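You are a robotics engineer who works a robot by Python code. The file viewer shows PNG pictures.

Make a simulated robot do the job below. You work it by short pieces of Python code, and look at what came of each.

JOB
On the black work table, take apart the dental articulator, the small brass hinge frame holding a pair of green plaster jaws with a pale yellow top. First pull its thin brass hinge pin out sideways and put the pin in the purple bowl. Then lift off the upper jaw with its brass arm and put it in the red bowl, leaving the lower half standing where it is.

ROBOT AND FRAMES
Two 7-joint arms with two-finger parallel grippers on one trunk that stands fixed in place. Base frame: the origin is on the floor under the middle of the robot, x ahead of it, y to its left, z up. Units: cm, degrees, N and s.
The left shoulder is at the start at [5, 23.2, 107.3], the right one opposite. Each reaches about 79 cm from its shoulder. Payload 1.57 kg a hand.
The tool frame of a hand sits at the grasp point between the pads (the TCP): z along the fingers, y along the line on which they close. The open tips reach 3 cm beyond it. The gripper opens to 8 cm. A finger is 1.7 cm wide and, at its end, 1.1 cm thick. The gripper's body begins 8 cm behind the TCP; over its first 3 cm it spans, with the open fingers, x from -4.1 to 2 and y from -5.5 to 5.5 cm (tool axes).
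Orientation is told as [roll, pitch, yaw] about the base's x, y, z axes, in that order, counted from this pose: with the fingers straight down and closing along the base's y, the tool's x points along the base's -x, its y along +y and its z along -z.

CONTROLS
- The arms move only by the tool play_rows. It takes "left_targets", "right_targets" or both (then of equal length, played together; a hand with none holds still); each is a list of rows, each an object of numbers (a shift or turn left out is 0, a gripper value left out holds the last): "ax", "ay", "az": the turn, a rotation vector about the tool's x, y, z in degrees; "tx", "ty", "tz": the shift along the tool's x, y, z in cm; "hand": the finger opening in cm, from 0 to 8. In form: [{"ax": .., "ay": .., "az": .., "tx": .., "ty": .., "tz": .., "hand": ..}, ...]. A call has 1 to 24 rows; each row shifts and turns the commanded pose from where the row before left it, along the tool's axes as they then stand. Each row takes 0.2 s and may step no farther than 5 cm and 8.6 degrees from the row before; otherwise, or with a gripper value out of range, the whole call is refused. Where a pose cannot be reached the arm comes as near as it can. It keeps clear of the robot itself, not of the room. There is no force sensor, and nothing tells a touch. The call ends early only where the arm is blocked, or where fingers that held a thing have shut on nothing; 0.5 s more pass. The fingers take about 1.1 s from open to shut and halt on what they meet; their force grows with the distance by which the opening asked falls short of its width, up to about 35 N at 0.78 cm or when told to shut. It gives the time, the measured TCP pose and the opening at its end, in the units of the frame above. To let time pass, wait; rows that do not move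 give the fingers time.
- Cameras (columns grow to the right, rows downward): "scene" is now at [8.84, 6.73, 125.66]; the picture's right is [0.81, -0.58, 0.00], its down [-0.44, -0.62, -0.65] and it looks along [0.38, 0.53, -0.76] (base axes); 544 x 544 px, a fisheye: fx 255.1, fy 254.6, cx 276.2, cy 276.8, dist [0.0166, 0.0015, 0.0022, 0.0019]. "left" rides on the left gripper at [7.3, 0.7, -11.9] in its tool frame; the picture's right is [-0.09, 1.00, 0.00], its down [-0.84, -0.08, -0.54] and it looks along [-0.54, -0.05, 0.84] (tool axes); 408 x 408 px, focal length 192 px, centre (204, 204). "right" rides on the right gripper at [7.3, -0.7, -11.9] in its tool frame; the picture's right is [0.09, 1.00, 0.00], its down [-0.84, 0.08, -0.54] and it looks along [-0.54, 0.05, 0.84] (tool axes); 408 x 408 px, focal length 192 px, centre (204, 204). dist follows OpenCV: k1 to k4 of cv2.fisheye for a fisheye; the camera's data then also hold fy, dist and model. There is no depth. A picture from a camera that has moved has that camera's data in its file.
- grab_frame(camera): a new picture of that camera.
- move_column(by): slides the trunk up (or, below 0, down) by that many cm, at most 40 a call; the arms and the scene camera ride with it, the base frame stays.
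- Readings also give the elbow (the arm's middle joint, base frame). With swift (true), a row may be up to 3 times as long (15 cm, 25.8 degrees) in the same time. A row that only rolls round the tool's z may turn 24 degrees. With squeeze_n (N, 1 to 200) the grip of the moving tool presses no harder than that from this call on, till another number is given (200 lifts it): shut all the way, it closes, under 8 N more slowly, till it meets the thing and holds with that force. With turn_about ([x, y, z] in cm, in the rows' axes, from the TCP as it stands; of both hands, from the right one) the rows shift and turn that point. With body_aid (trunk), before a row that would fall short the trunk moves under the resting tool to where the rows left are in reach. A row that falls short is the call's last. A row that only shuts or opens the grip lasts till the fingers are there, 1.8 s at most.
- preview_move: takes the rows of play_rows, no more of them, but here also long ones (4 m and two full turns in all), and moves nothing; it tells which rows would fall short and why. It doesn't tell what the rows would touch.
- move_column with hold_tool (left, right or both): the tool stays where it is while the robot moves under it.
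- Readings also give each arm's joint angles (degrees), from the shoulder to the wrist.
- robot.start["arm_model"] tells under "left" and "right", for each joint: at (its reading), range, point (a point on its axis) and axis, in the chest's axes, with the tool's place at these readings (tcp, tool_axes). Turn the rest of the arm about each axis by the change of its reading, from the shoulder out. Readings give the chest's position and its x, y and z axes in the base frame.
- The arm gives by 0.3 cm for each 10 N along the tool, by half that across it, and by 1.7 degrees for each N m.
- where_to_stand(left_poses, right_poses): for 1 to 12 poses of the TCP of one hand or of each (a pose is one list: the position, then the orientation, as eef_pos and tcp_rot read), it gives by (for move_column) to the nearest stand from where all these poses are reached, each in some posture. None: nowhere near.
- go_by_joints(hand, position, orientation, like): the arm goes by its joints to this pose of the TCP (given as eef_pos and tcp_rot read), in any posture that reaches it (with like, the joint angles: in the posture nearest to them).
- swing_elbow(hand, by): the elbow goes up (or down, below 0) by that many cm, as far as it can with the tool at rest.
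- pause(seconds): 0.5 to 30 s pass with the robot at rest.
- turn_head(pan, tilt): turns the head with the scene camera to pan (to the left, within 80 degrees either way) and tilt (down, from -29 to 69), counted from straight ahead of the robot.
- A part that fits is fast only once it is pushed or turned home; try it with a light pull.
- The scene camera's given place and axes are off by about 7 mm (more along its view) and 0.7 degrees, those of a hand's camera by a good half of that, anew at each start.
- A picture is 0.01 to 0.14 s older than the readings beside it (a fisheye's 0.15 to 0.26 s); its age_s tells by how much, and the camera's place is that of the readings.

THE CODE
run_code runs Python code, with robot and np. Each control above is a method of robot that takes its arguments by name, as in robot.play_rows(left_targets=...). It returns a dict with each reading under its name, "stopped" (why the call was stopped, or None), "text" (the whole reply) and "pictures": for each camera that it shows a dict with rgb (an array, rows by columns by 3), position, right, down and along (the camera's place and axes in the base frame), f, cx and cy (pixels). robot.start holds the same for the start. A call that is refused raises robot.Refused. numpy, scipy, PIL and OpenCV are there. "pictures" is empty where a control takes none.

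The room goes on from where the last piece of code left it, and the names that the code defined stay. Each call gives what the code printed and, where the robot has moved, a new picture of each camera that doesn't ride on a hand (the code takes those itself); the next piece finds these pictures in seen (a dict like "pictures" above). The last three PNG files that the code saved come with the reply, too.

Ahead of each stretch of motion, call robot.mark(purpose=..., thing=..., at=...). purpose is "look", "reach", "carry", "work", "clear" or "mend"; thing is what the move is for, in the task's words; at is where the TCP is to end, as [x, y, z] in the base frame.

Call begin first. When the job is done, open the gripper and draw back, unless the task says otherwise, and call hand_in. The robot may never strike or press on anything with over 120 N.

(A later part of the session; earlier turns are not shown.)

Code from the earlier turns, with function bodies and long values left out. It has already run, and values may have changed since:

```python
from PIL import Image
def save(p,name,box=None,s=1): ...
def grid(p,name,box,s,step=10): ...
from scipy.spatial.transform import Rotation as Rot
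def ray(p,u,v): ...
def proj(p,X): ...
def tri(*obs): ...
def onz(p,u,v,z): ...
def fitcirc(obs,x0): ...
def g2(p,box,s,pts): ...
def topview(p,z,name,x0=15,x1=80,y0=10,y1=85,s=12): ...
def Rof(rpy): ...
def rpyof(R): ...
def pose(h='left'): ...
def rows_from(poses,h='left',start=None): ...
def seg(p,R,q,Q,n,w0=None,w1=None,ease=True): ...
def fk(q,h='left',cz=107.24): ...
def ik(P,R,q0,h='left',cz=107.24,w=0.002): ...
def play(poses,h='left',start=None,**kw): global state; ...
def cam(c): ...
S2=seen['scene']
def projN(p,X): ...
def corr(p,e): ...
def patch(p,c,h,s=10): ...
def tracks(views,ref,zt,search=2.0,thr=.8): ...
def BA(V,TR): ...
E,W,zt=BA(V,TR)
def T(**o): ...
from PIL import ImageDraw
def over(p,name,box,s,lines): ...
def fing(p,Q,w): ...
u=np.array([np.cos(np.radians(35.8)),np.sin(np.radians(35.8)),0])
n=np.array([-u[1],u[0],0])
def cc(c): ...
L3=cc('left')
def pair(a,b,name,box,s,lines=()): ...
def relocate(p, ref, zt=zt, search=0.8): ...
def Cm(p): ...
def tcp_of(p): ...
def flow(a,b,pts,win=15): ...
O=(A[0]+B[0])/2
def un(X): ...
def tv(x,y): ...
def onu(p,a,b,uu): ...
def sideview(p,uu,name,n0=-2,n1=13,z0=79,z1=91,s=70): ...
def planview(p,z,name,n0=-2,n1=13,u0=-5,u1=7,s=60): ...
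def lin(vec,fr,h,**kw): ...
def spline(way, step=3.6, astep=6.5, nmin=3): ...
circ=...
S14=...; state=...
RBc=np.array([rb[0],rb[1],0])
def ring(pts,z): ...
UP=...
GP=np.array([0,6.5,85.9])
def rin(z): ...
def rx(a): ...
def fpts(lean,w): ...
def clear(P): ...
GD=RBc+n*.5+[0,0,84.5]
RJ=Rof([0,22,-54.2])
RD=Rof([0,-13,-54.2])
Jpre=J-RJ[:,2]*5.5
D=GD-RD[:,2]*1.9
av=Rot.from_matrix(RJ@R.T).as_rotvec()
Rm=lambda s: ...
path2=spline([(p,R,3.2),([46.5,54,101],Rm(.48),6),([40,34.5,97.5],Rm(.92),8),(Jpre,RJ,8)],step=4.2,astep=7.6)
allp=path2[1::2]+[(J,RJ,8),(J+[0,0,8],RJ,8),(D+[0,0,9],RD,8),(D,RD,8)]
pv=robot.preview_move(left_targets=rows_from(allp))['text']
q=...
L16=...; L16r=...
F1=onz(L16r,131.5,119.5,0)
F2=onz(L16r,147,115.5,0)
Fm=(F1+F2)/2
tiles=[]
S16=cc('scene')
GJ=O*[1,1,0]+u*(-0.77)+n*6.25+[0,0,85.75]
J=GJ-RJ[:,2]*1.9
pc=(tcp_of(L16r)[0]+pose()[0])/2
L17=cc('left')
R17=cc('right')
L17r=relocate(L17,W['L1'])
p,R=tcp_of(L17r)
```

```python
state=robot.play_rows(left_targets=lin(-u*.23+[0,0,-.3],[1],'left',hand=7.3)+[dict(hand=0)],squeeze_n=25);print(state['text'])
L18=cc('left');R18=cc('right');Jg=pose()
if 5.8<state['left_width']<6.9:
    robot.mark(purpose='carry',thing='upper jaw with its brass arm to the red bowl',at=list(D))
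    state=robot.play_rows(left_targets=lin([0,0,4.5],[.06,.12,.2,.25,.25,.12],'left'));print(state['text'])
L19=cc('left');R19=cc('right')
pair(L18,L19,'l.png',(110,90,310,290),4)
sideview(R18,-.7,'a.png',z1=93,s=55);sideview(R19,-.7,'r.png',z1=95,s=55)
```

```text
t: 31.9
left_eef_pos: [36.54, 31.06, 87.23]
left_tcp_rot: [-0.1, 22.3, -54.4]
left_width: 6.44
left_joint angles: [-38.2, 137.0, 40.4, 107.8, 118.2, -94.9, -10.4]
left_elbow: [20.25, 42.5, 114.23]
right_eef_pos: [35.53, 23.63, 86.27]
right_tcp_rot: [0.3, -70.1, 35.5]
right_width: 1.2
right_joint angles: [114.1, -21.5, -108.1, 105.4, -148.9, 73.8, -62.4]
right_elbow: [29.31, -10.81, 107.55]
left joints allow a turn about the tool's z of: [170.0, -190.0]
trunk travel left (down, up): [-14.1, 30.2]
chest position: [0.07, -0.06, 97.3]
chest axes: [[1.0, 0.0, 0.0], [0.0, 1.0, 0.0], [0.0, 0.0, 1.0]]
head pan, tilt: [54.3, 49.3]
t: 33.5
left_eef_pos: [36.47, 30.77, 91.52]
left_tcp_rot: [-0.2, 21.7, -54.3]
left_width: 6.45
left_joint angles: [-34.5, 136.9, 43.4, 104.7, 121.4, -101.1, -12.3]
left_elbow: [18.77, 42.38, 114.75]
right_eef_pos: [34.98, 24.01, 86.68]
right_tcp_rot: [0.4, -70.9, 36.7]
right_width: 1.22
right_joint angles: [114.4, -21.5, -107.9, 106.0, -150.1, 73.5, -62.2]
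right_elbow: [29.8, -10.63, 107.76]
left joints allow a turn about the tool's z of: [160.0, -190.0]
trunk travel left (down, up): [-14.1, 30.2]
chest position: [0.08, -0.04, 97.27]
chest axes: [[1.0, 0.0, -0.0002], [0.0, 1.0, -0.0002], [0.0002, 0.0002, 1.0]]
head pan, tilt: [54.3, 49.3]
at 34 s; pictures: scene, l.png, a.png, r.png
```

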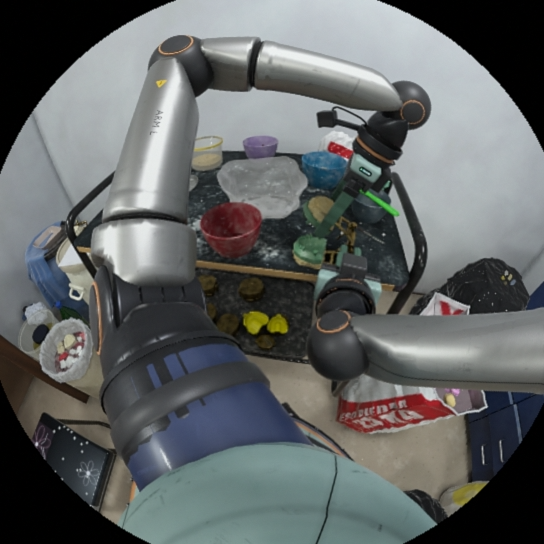

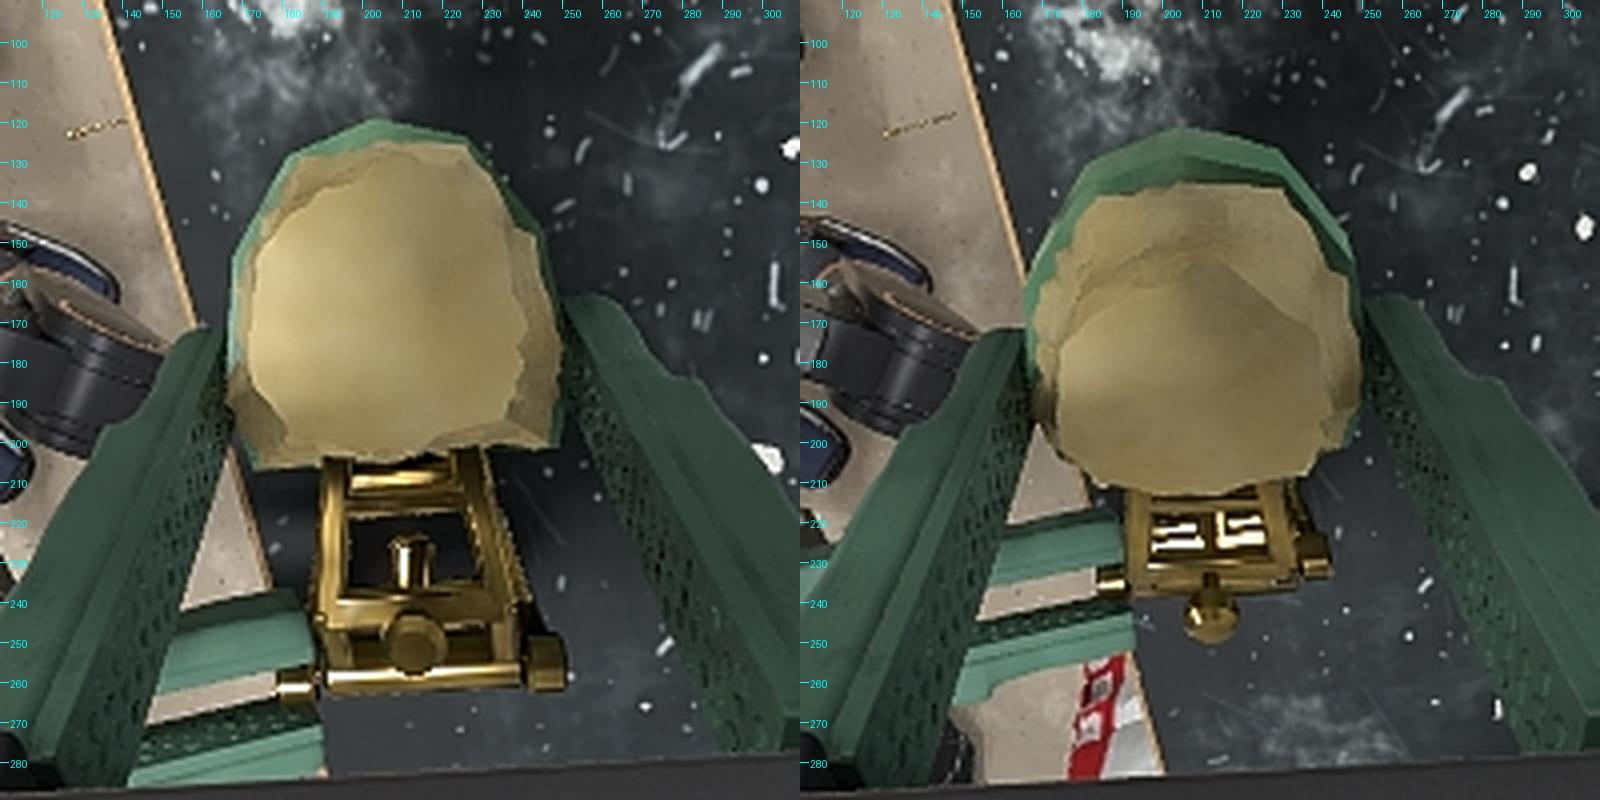

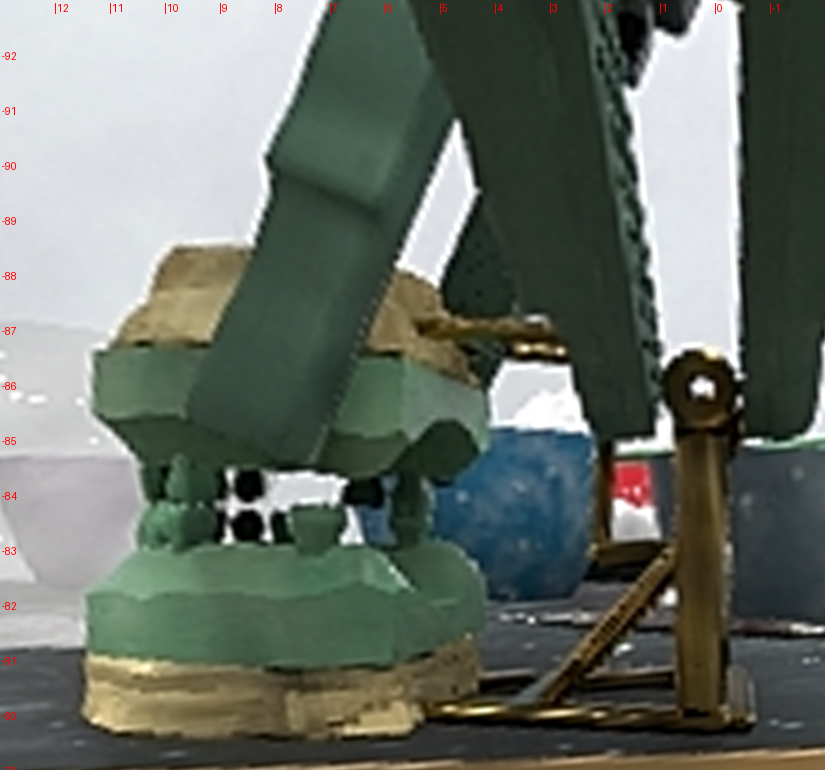

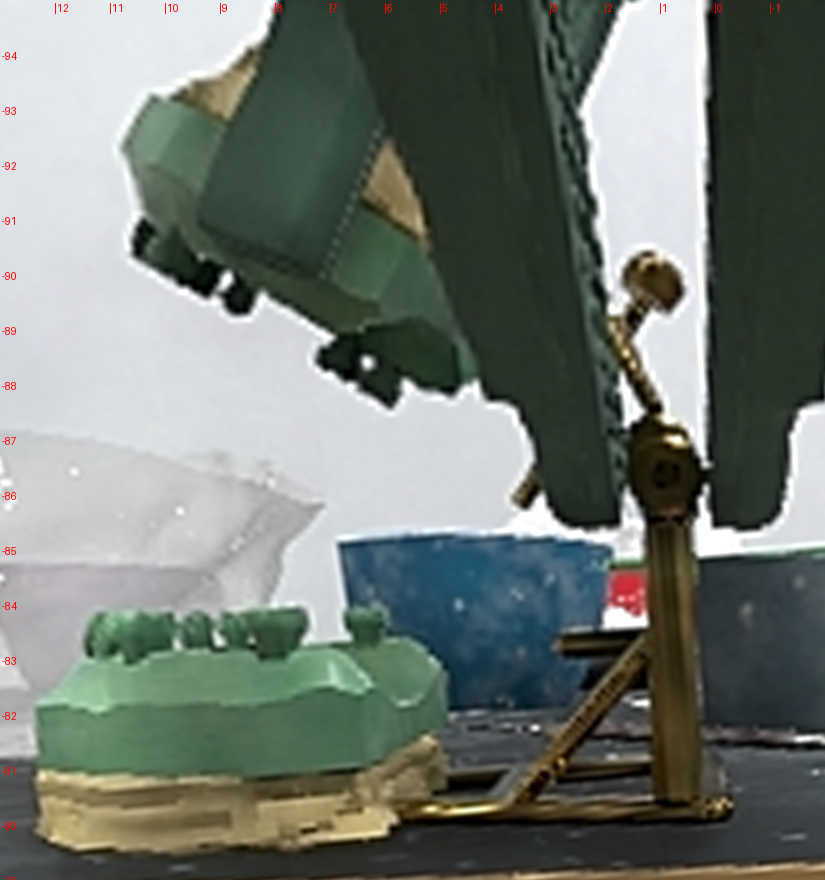

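```python
grid(L19,'a.png',(160,200,260,270),10)
v=-n*.8+[0,0,-.6]
robot.mark(purpose='mend',thing='upper jaw, easing the caught hinge tube',at=list(pose()[0]+v))
state=robot.play_rows(left_targets=lin(v,[.3,.4,.3],'left'));print(state['text'])
L20=cc('left');R20=cc('right')
sideview(R20,-.7,'r.png',z1=95,s=55);grid(L20,'l.png',(130,100,290,280),5.5)
```

```text
t: 34.4
left_eef_pos: [36.98, 30.38, 91.22]
left_tcp_rot: [-0.3, 22.1, -54.5]
left_width: 6.43
left_joint angles: [-35.8, 138.4, 43.6, 103.5, 121.6, -100.7, -12.5]
left_elbow: [19.56, 41.79, 114.85]
right_eef_pos: [35.42, 23.54, 86.37]
right_tcp_rot: [0.5, -70.1, 35.4]
right_width: 1.21
right_joint angles: [114.2, -21.4, -108.0, 105.6, -148.9, 73.8, -62.4]
right_elbow: [29.54, -10.97, 107.51]
left joints allow a turn about the tool's z of: [160.0, -190.0]
trunk travel left (down, up): [-14.1, 30.2]
chest position: [0.07, -0.06, 97.28]
chest axes: [[1.0, 0.0, 0.0001], [0.0, 1.0, 0.0], [-0.0001, 0.0, 1.0]]
head pan, tilt: [54.3, 49.3]
at 34 s; pictures: scene, a.png, r.png, l.png
```

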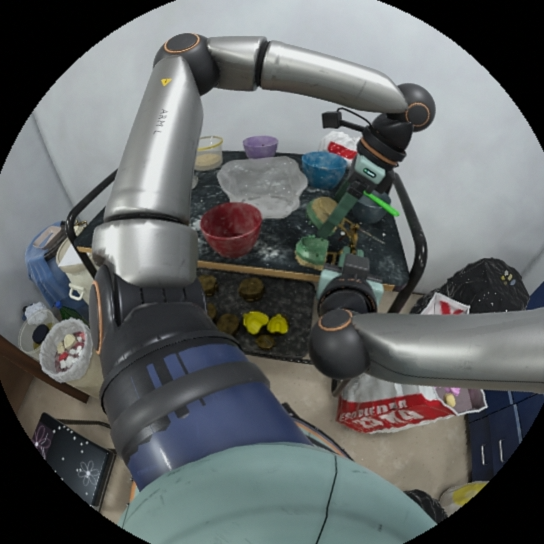

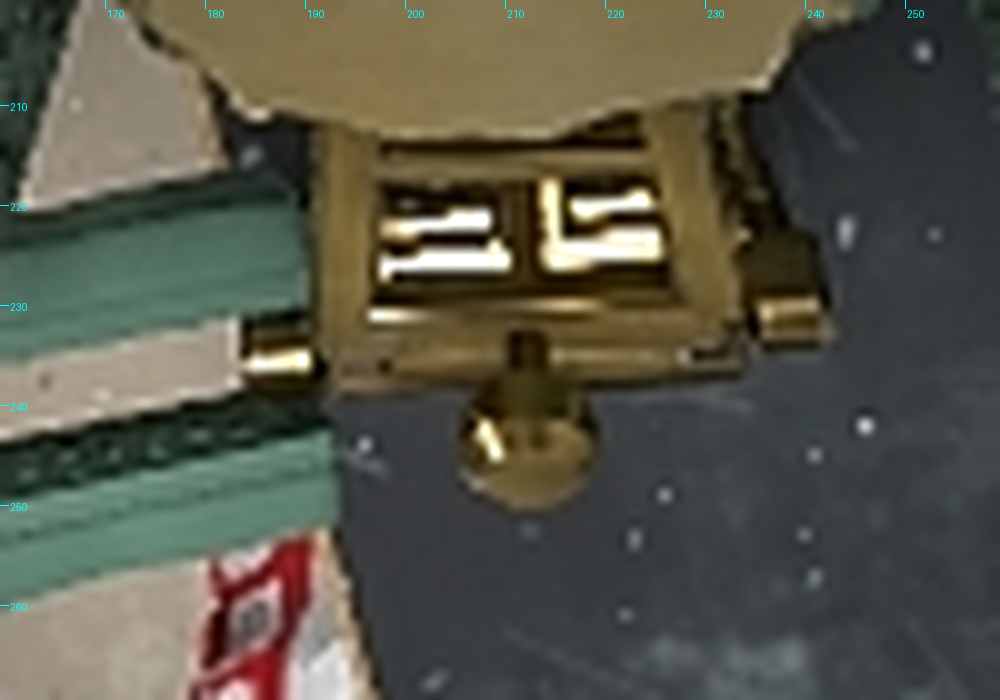

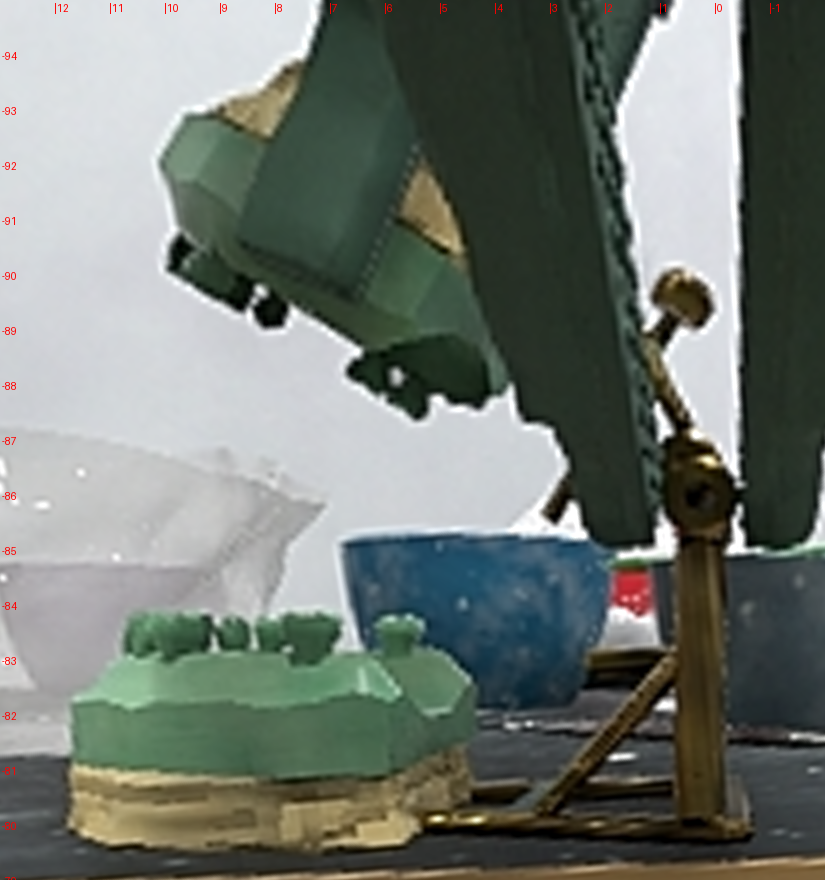

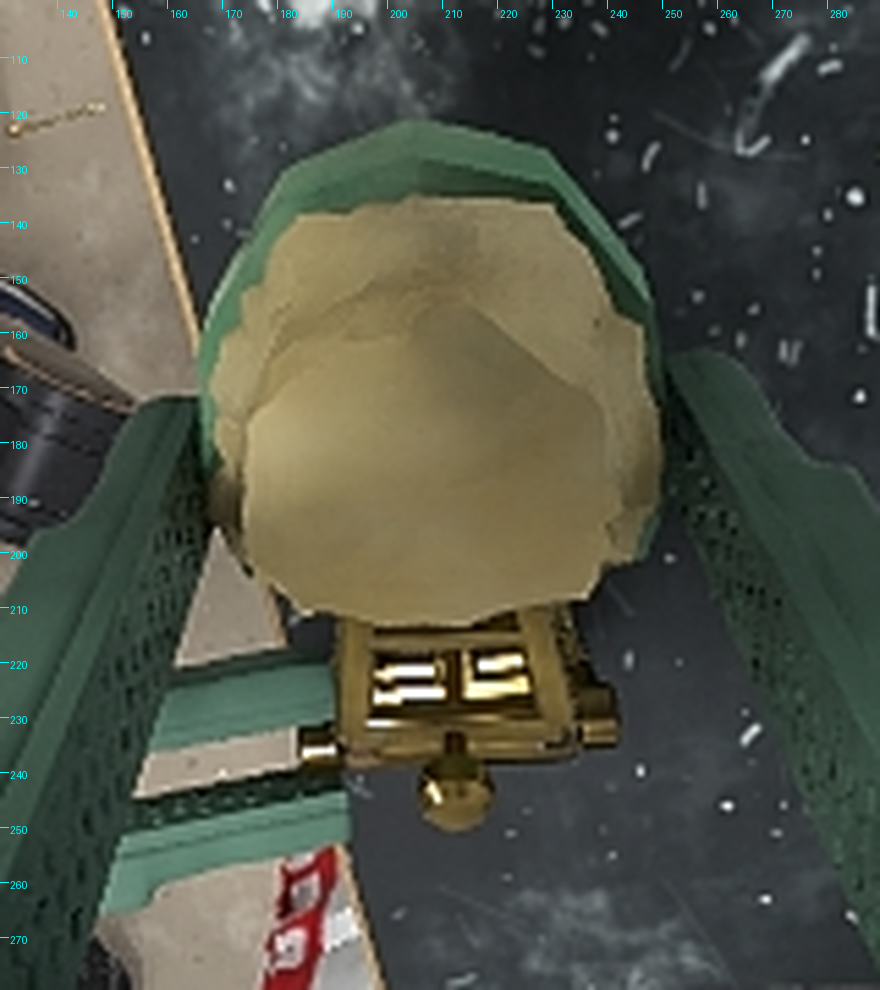

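```python
rows=[dict(hand=1.9)]+[dict(tz=-s,hand=w) for s,w in((.4,1.9),(1.1,1.9),(1.7,2.6),(1.3,3.3))]
pv=robot.preview_move(right_targets=rows)['text'];print(pv)
if 'short' not in pv:
    pr,Qr=pose('right');robot.mark(purpose='clear',thing='lower half of the articulator',at=list(pr-Qr[:,2]*4.5))
    state=robot.play_rows(right_targets=rows);print(state['text'])
L21=cc('left');R21=cc('right')
sideview(R21,-.7,'r.png',z1=95,s=55);pair(L18,L21,'l.png',(150,105,270,275),6)
# turn of the jaw in the grip, from the hand camera
L18r=relocate(L18,W['L1']);L21r=relocate(L21,W['L1']);p18,Q18=tcp_of(L18r);p21,Q21=tcp_of(L21r);print(p18,rpyof(Q18),p21,rpyof(Q21))
```

```text
right hand would fall short: row 5 (row 5: the arm would meet the robot's body; short by 0.5 cm and 0.0 degrees; the last pose is in reach with the trunk moved by -5.0 cm; with body_aid the robot looks for a place from which the rows are in reach)
reloc 29 [-0.    0.08  0.01  0.11  0.2   0.15] 0.48
reloc 30 [ 0.15  0.07 -0.2  -0.03  0.14  0.14] 0.39
[36.42 30.94 87.11] [  0.24  22.51 -54.45] [36.81 30.43 91.17] [ -0.17  22.32 -54.57]
at 34 s; pictures: scene, r.png, l.png
```

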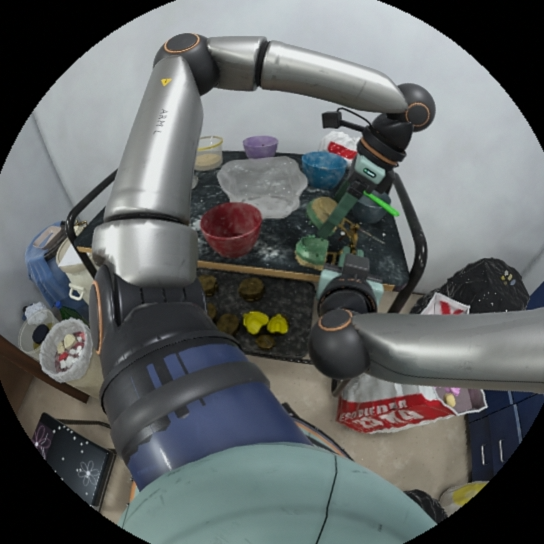

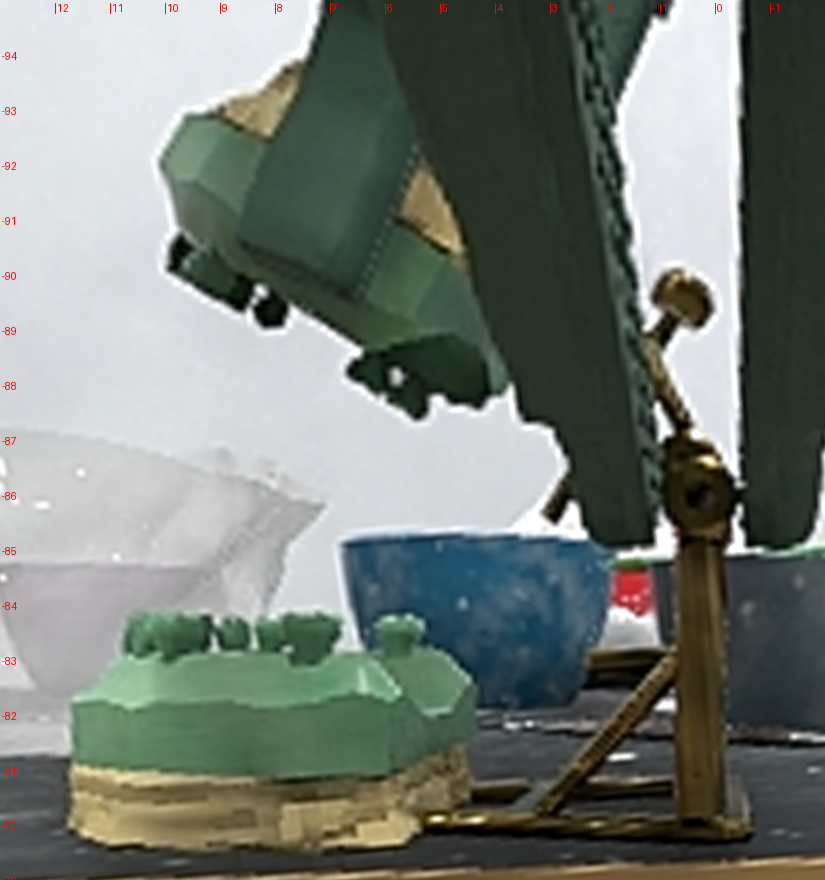

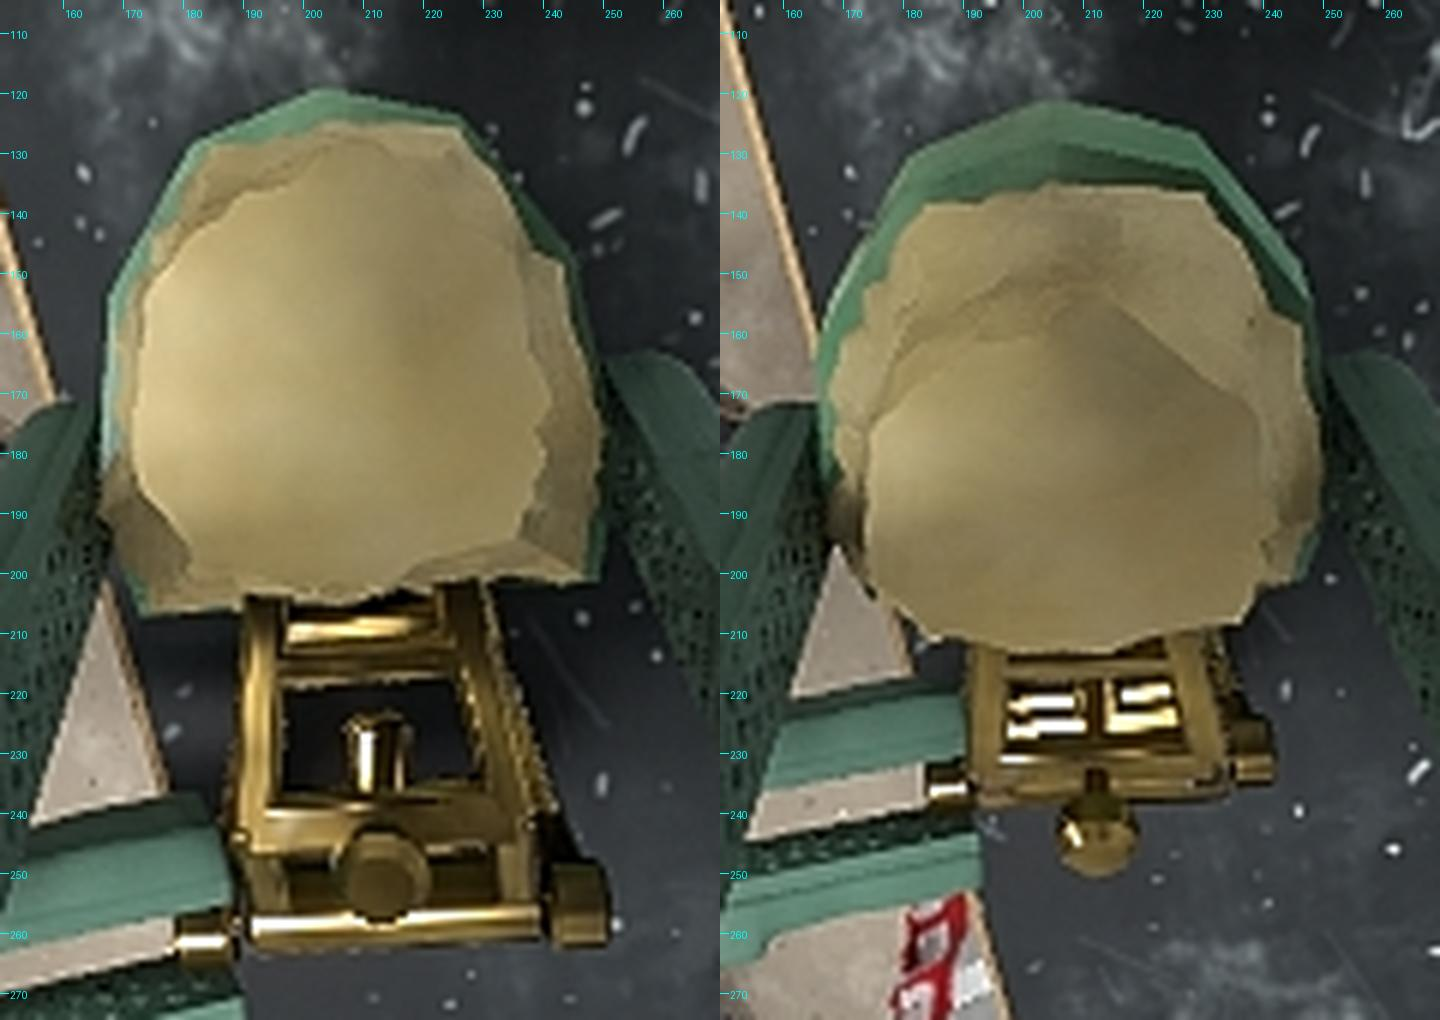

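```python
g=un(p21+Q21[:,2]*1.55);print(g)
bar=np.array([0.3,86.7]);rr=np.hypot(g[1]-bar[0],g[2]-bar[1]);a0=np.degrees(np.arctan2(g[2]-bar[1],g[1]-bar[0]));print(rr,a0)
def arc(a_from,a_to,k,r0,r1):
    pts=[n*r*np.cos(np.radians(a))+np.array([0,0,r*np.sin(np.radians(a))]) for a,r in zip(np.linspace(a_from,a_to,k+1),[r0]+[r1]*k)]
    return sum([lin(b-a,[1],'left') for a,b in zip(pts,pts[1:])],[]),pts[-1]-pts[0]
rows,v=arc(a0,13,5,rr,rr+.08)
robot.mark(purpose='mend',thing='upper jaw, levelling it in the grip',at=list(pose()[0]+v))
state=robot.play_rows(left_targets=rows);print(state['text'])
L22=cc('left');R22=cc('right')
sideview(R22,-.7,'r.png',z1=95,s=55);pair(L18,L22,'l.png',(150,105,270,275),5)
```

```text
[-0.8   5.49 89.74]
6.0140746095027575 30.33373476744213
t: 35.7
left_eef_pos: [36.47, 31.07, 89.39]
left_tcp_rot: [-0.6, 22.1, -54.6]
left_width: 6.43
left_joint angles: [-36.4, 136.5, 42.1, 106.2, 119.8, -98.5, -11.8]
left_elbow: [19.44, 42.5, 114.39]
right_eef_pos: [35.44, 23.46, 86.46]
right_tcp_rot: [0.2, -70.0, 35.4]
right_width: 1.2
right_joint angles: [114.2, -21.5, -108.0, 105.4, -148.7, 74.0, -62.5]
right_elbow: [29.55, -10.9, 107.64]
left joints allow a turn about the tool's z of: [160.0, -190.0]
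trunk travel left (down, up): [-14.1, 30.2]
chest position: [0.07, -0.05, 97.27]
chest axes: [[1.0, 0.0, 0.0], [0.0, 1.0, -0.0001], [0.0, 0.0001, 1.0]]
head pan, tilt: [54.3, 49.3]
at 36 s; pictures: scene, r.png, l.png
```

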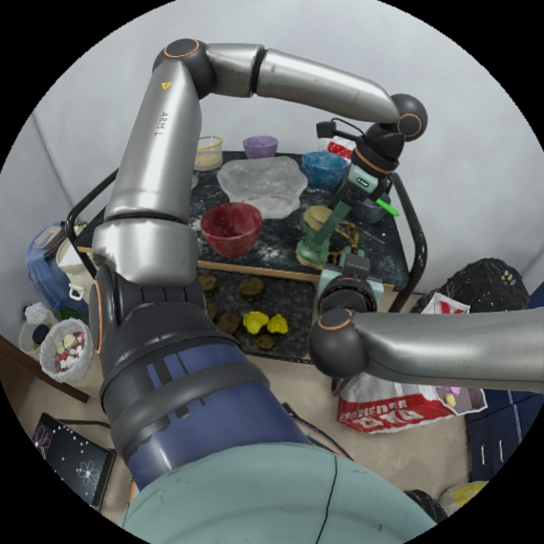

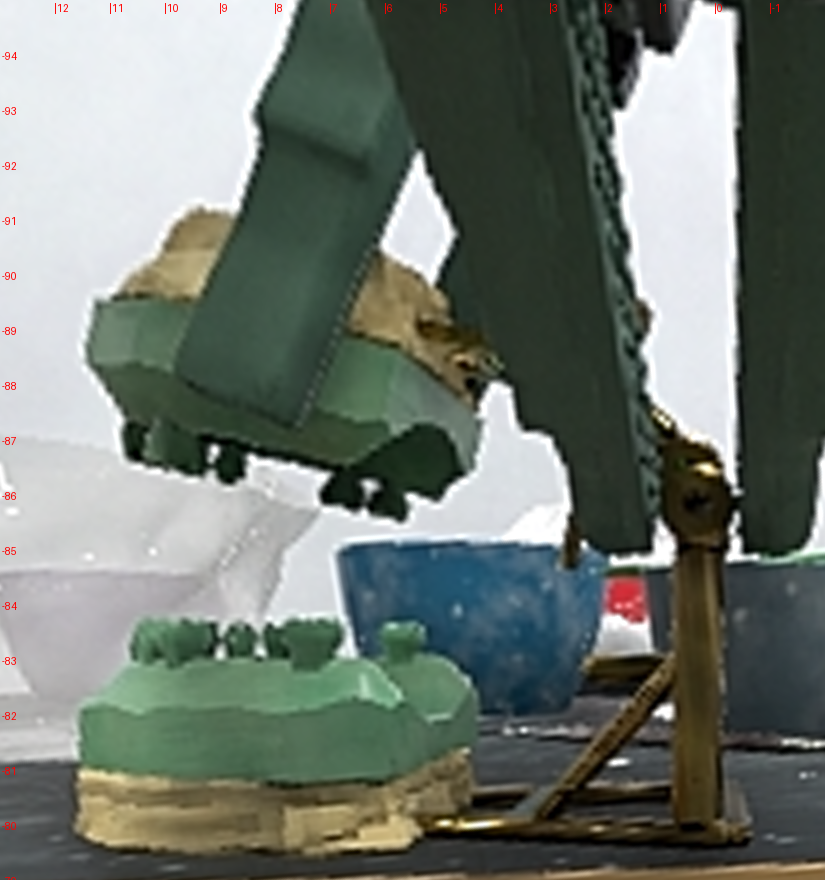

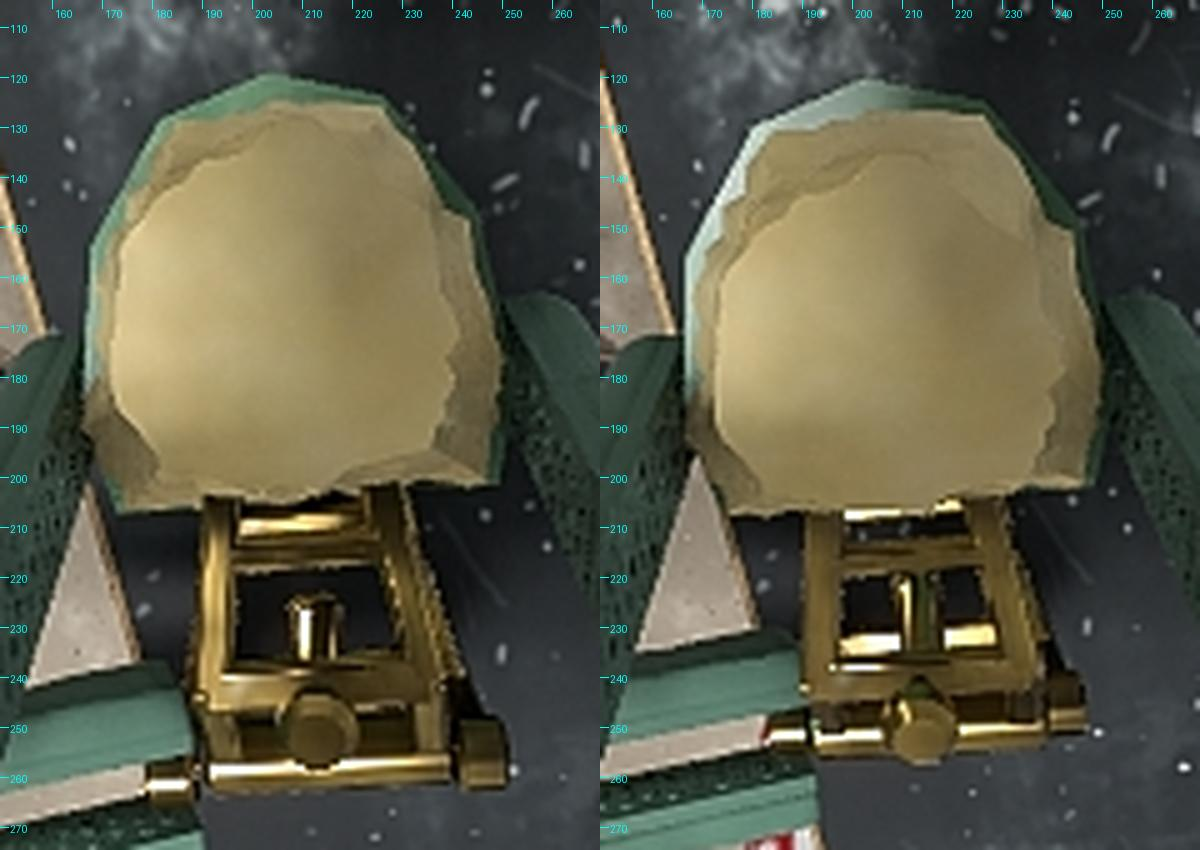

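```python
rows,v=arc(13,0.5,4,rr+.08,rr+.08)
robot.mark(purpose='mend',thing='upper jaw, levelling it in the grip',at=list(pose()[0]+v))
state=robot.play_rows(left_targets=rows);print(state['text'])
R23=cc('right');sideview(R23,-.7,'a.png',z1=93,s=55)
rows=[dict(hand=2.0)]+[dict(tz=-s,ty=y,hand=w) for s,y,w in((.4,0,2.0),(1.0,0,2.0),(1.0,-.6,2.6),(.6,-1.2,3.3),(.2,-.7,3.3))]
pv=robot.preview_move(right_targets=rows)['text'];print(pv)
if 'short' not in pv:
    pr,Qr=pose('right');robot.mark(purpose='clear',thing='lower half of the articulator',at=list(pr+Qr@[0,-2.5,-3.2]))
    state=robot.play_rows(right_targets=rows);print(state['text'])
L24=cc('left');R24=cc('right')
sideview(R24,-.7,'r.png',z1=93,s=55);pair(L18,L24,'l.png',(150,105,270,275),5)
```

```text
t: 36.9
left_eef_pos: [36.29, 31.11, 88.25]
left_tcp_rot: [-0.6, 22.2, -54.9]
left_width: 6.45
left_joint angles: [-37.5, 136.1, 41.4, 107.4, 118.6, -96.9, -11.2]
left_elbow: [19.56, 42.84, 114.04]
right_eef_pos: [35.48, 23.48, 86.45]
right_tcp_rot: [0.2, -70.1, 35.4]
right_width: 1.2
right_joint angles: [114.2, -21.5, -108.1, 105.3, -148.8, 74.0, -62.4]
right_elbow: [29.55, -10.9, 107.64]
left joints allow a turn about the tool's z of: [170.0, -190.0]
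trunk travel left (down, up): [-14.1, 30.2]
chest position: [0.07, -0.05, 97.27]
chest axes: [[1.0, 0.0, -0.0001], [0.0, 1.0, -0.0001], [0.0001, 0.0001, 1.0]]
head pan, tilt: [54.3, 49.3]
every row is in reach
t: 38.7
left_eef_pos: [36.34, 31.23, 88.13]
left_tcp_rot: [-0.2, 22.2, -54.5]
left_width: 6.45
left_joint angles: [-37.5, 136.3, 41.4, 107.3, 118.6, -96.7, -10.8]
left_elbow: [19.7, 42.6, 114.07]
right_eef_pos: [34.35, 19.89, 87.66]
right_tcp_rot: [0.0, -70.1, 35.7]
right_width: 3.36
right_joint angles: [116.6, -15.6, -106.9, 115.4, -148.7, 77.2, -60.7]
right_elbow: [30.1, -13.41, 109.07]
right joints allow a turn about the tool's z of: [260.0, -30.0]
trunk travel left (down, up): [-14.1, 30.2]
chest position: [0.08, -0.06, 97.27]
chest axes: [[1.0, 0.0, -0.0001], [0.0, 1.0, 0.0], [0.0001, 0.0, 1.0]]
head pan, tilt: [54.3, 49.3]
at 39 s; pictures: scene, a.png, r.png, l.png
```

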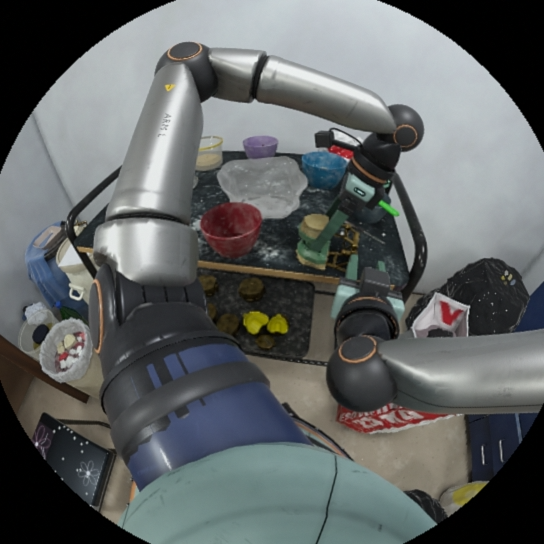

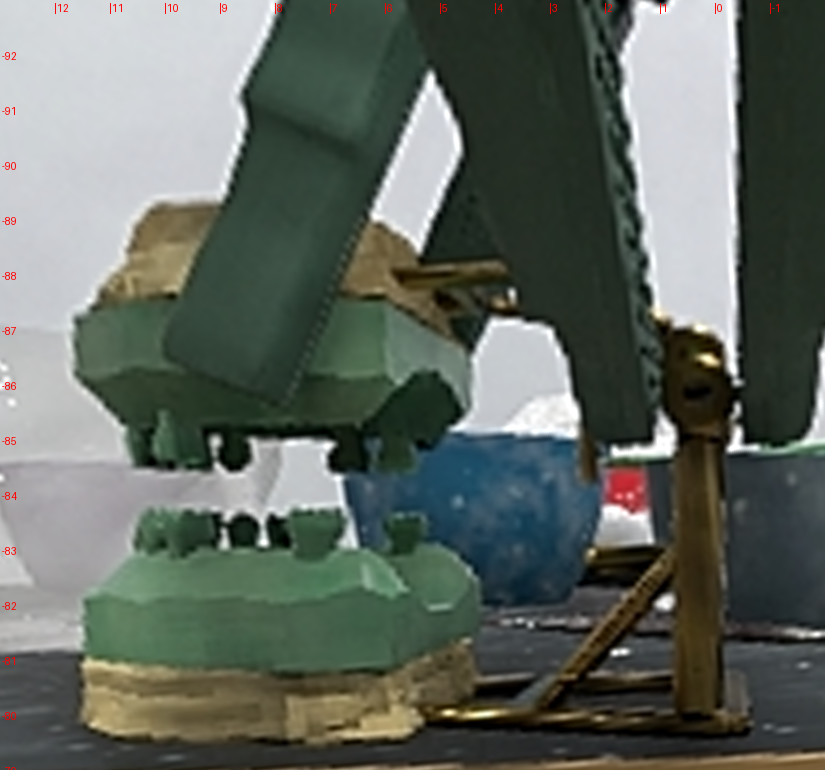

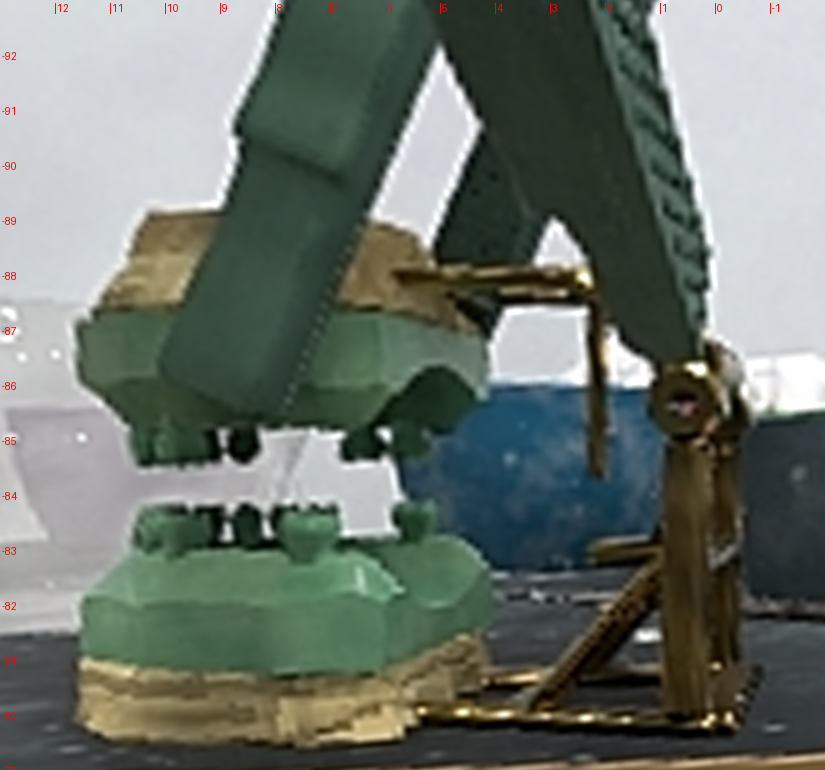

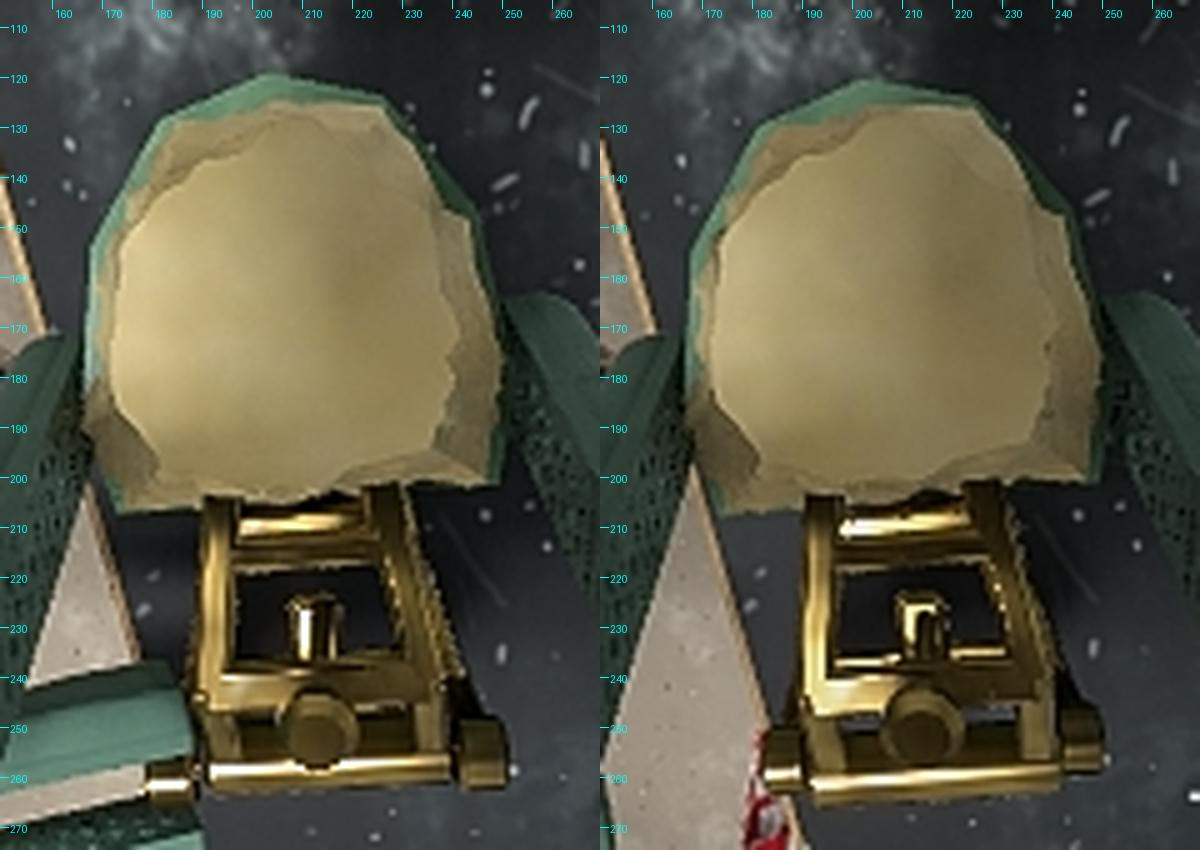

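```python
L24r=relocate(L24,W['L1']);p,R=tcp_of(L24r)
fa=un(onz(L24r,203,120.7,87.3));ba=un(onz(L24r,216.3,260.6,86.8));print(p,rpyof(R),fa,ba)
gw=O*[1,1,0]+u*(-0.82)+n*((fa[1]-4.0+ba[1]+6.5)/2)+[0,0,86.8];gt=R.T@(gw-p);print('grip pt in tool',gt)
RD=Rof([0,-9.5,-54.4]);GD=RBc+n*.35+[0,0,84.5];D=GD-RD@gt;print(D)
p,R=pose()
path=spline([(p,R,None),(p+[0,0,3.6],R,None),((p+D)/2*[1,1,0]+[0,0,95],Rof([0,6,-54.4]),None),(D+[0,0,7],RD,None)],step=2.6,astep=4.5)
B3=np.stack([u,n,[0,0,1]],1);UPt=(((UP-GP)@rx(1.5).T)@B3.T)@R+gt
for P,Q,w in path:
    X=UPt@Q.T+P;print(P,'low',X[:,2].min().round(1))
pv=robot.preview_move(left_targets=rows_from(path+[(D,RD,None)]))['text'];print(pv)
if 'short' not in pv:
    robot.mark(purpose='carry',thing='upper jaw with its brass arm to the red bowl',at=list(D))
    play(path);L25=cc('left');R25=cc('right');p,R=pose()
    X=UPt@R.T+p
    over(L25,'l.png',(80,60,340,320),4,[circ(RBc,5.94,87.27),X[[10,12,14,16,18,17,15,13,11,10]],X[[46,47]]])
    save(R25['rgb'][::-1,::-1],'r.png',None,2.5);grid(cc('scene'),'a.png',(170,140,380,290),5)
```

```text
reloc 24 [ 0.05  0.15 -0.02  0.13  0.37  0.31] 0.41
[36.3  31.12 88.  ] [  0.21  22.4  -54.41] [-0.82 10.74 87.3 ] [-0.71  0.07 86.8 ]
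grip pt in tool [ 0.37 -0.02  1.45]
[23.96 44.33 85.99]
[36.34 31.23 89.14] low 85.5
[36.34 31.23 91.07] low 87.4
[36.06 31.53 92.54] low 88.9
[34.68 32.99 93.69] low 90.1
[32.69 35.09 94.54] low 90.6
[30.69 37.21 94.97] low 90.8
[29.04 38.95 94.95] low 90.5
[27.42 40.67 94.66] low 90.1
[25.78 42.4  94.06] low 89.3
[24.55 43.71 93.39] low 88.5
[23.96 44.33 92.99] low 88.1
every row is in reach
t: 41.7
left_eef_pos: [23.94, 44.24, 93.07]
left_tcp_rot: [0.0, -9.8, -54.2]
left_width: 6.45
left_joint angles: [60.7, 117.2, -36.5, 117.2, 121.7, -99.8, -42.7]
left_elbow: [-4.81, 49.62, 104.4]
right_eef_pos: [34.32, 19.92, 87.64]
right_tcp_rot: [-0.1, -70.1, 35.7]
right_width: 3.36
right_joint angles: [116.6, -15.7, -106.9, 115.3, -148.7, 77.2, -60.7]
right_elbow: [30.2, -13.43, 109.29]
left joints allow a turn about the tool's z of: [130.0, -240.0]
trunk travel left (down, up): [-14.1, 30.2]
chest position: [0.07, -0.06, 97.25]
chest axes: [[1.0, 0.0, -0.0001], [0.0, 1.0, 0.0], [0.0001, 0.0, 1.0]]
head pan, tilt: [54.3, 49.3]
at 42 s; pictures: scene, l.png, r.png, a.png
```

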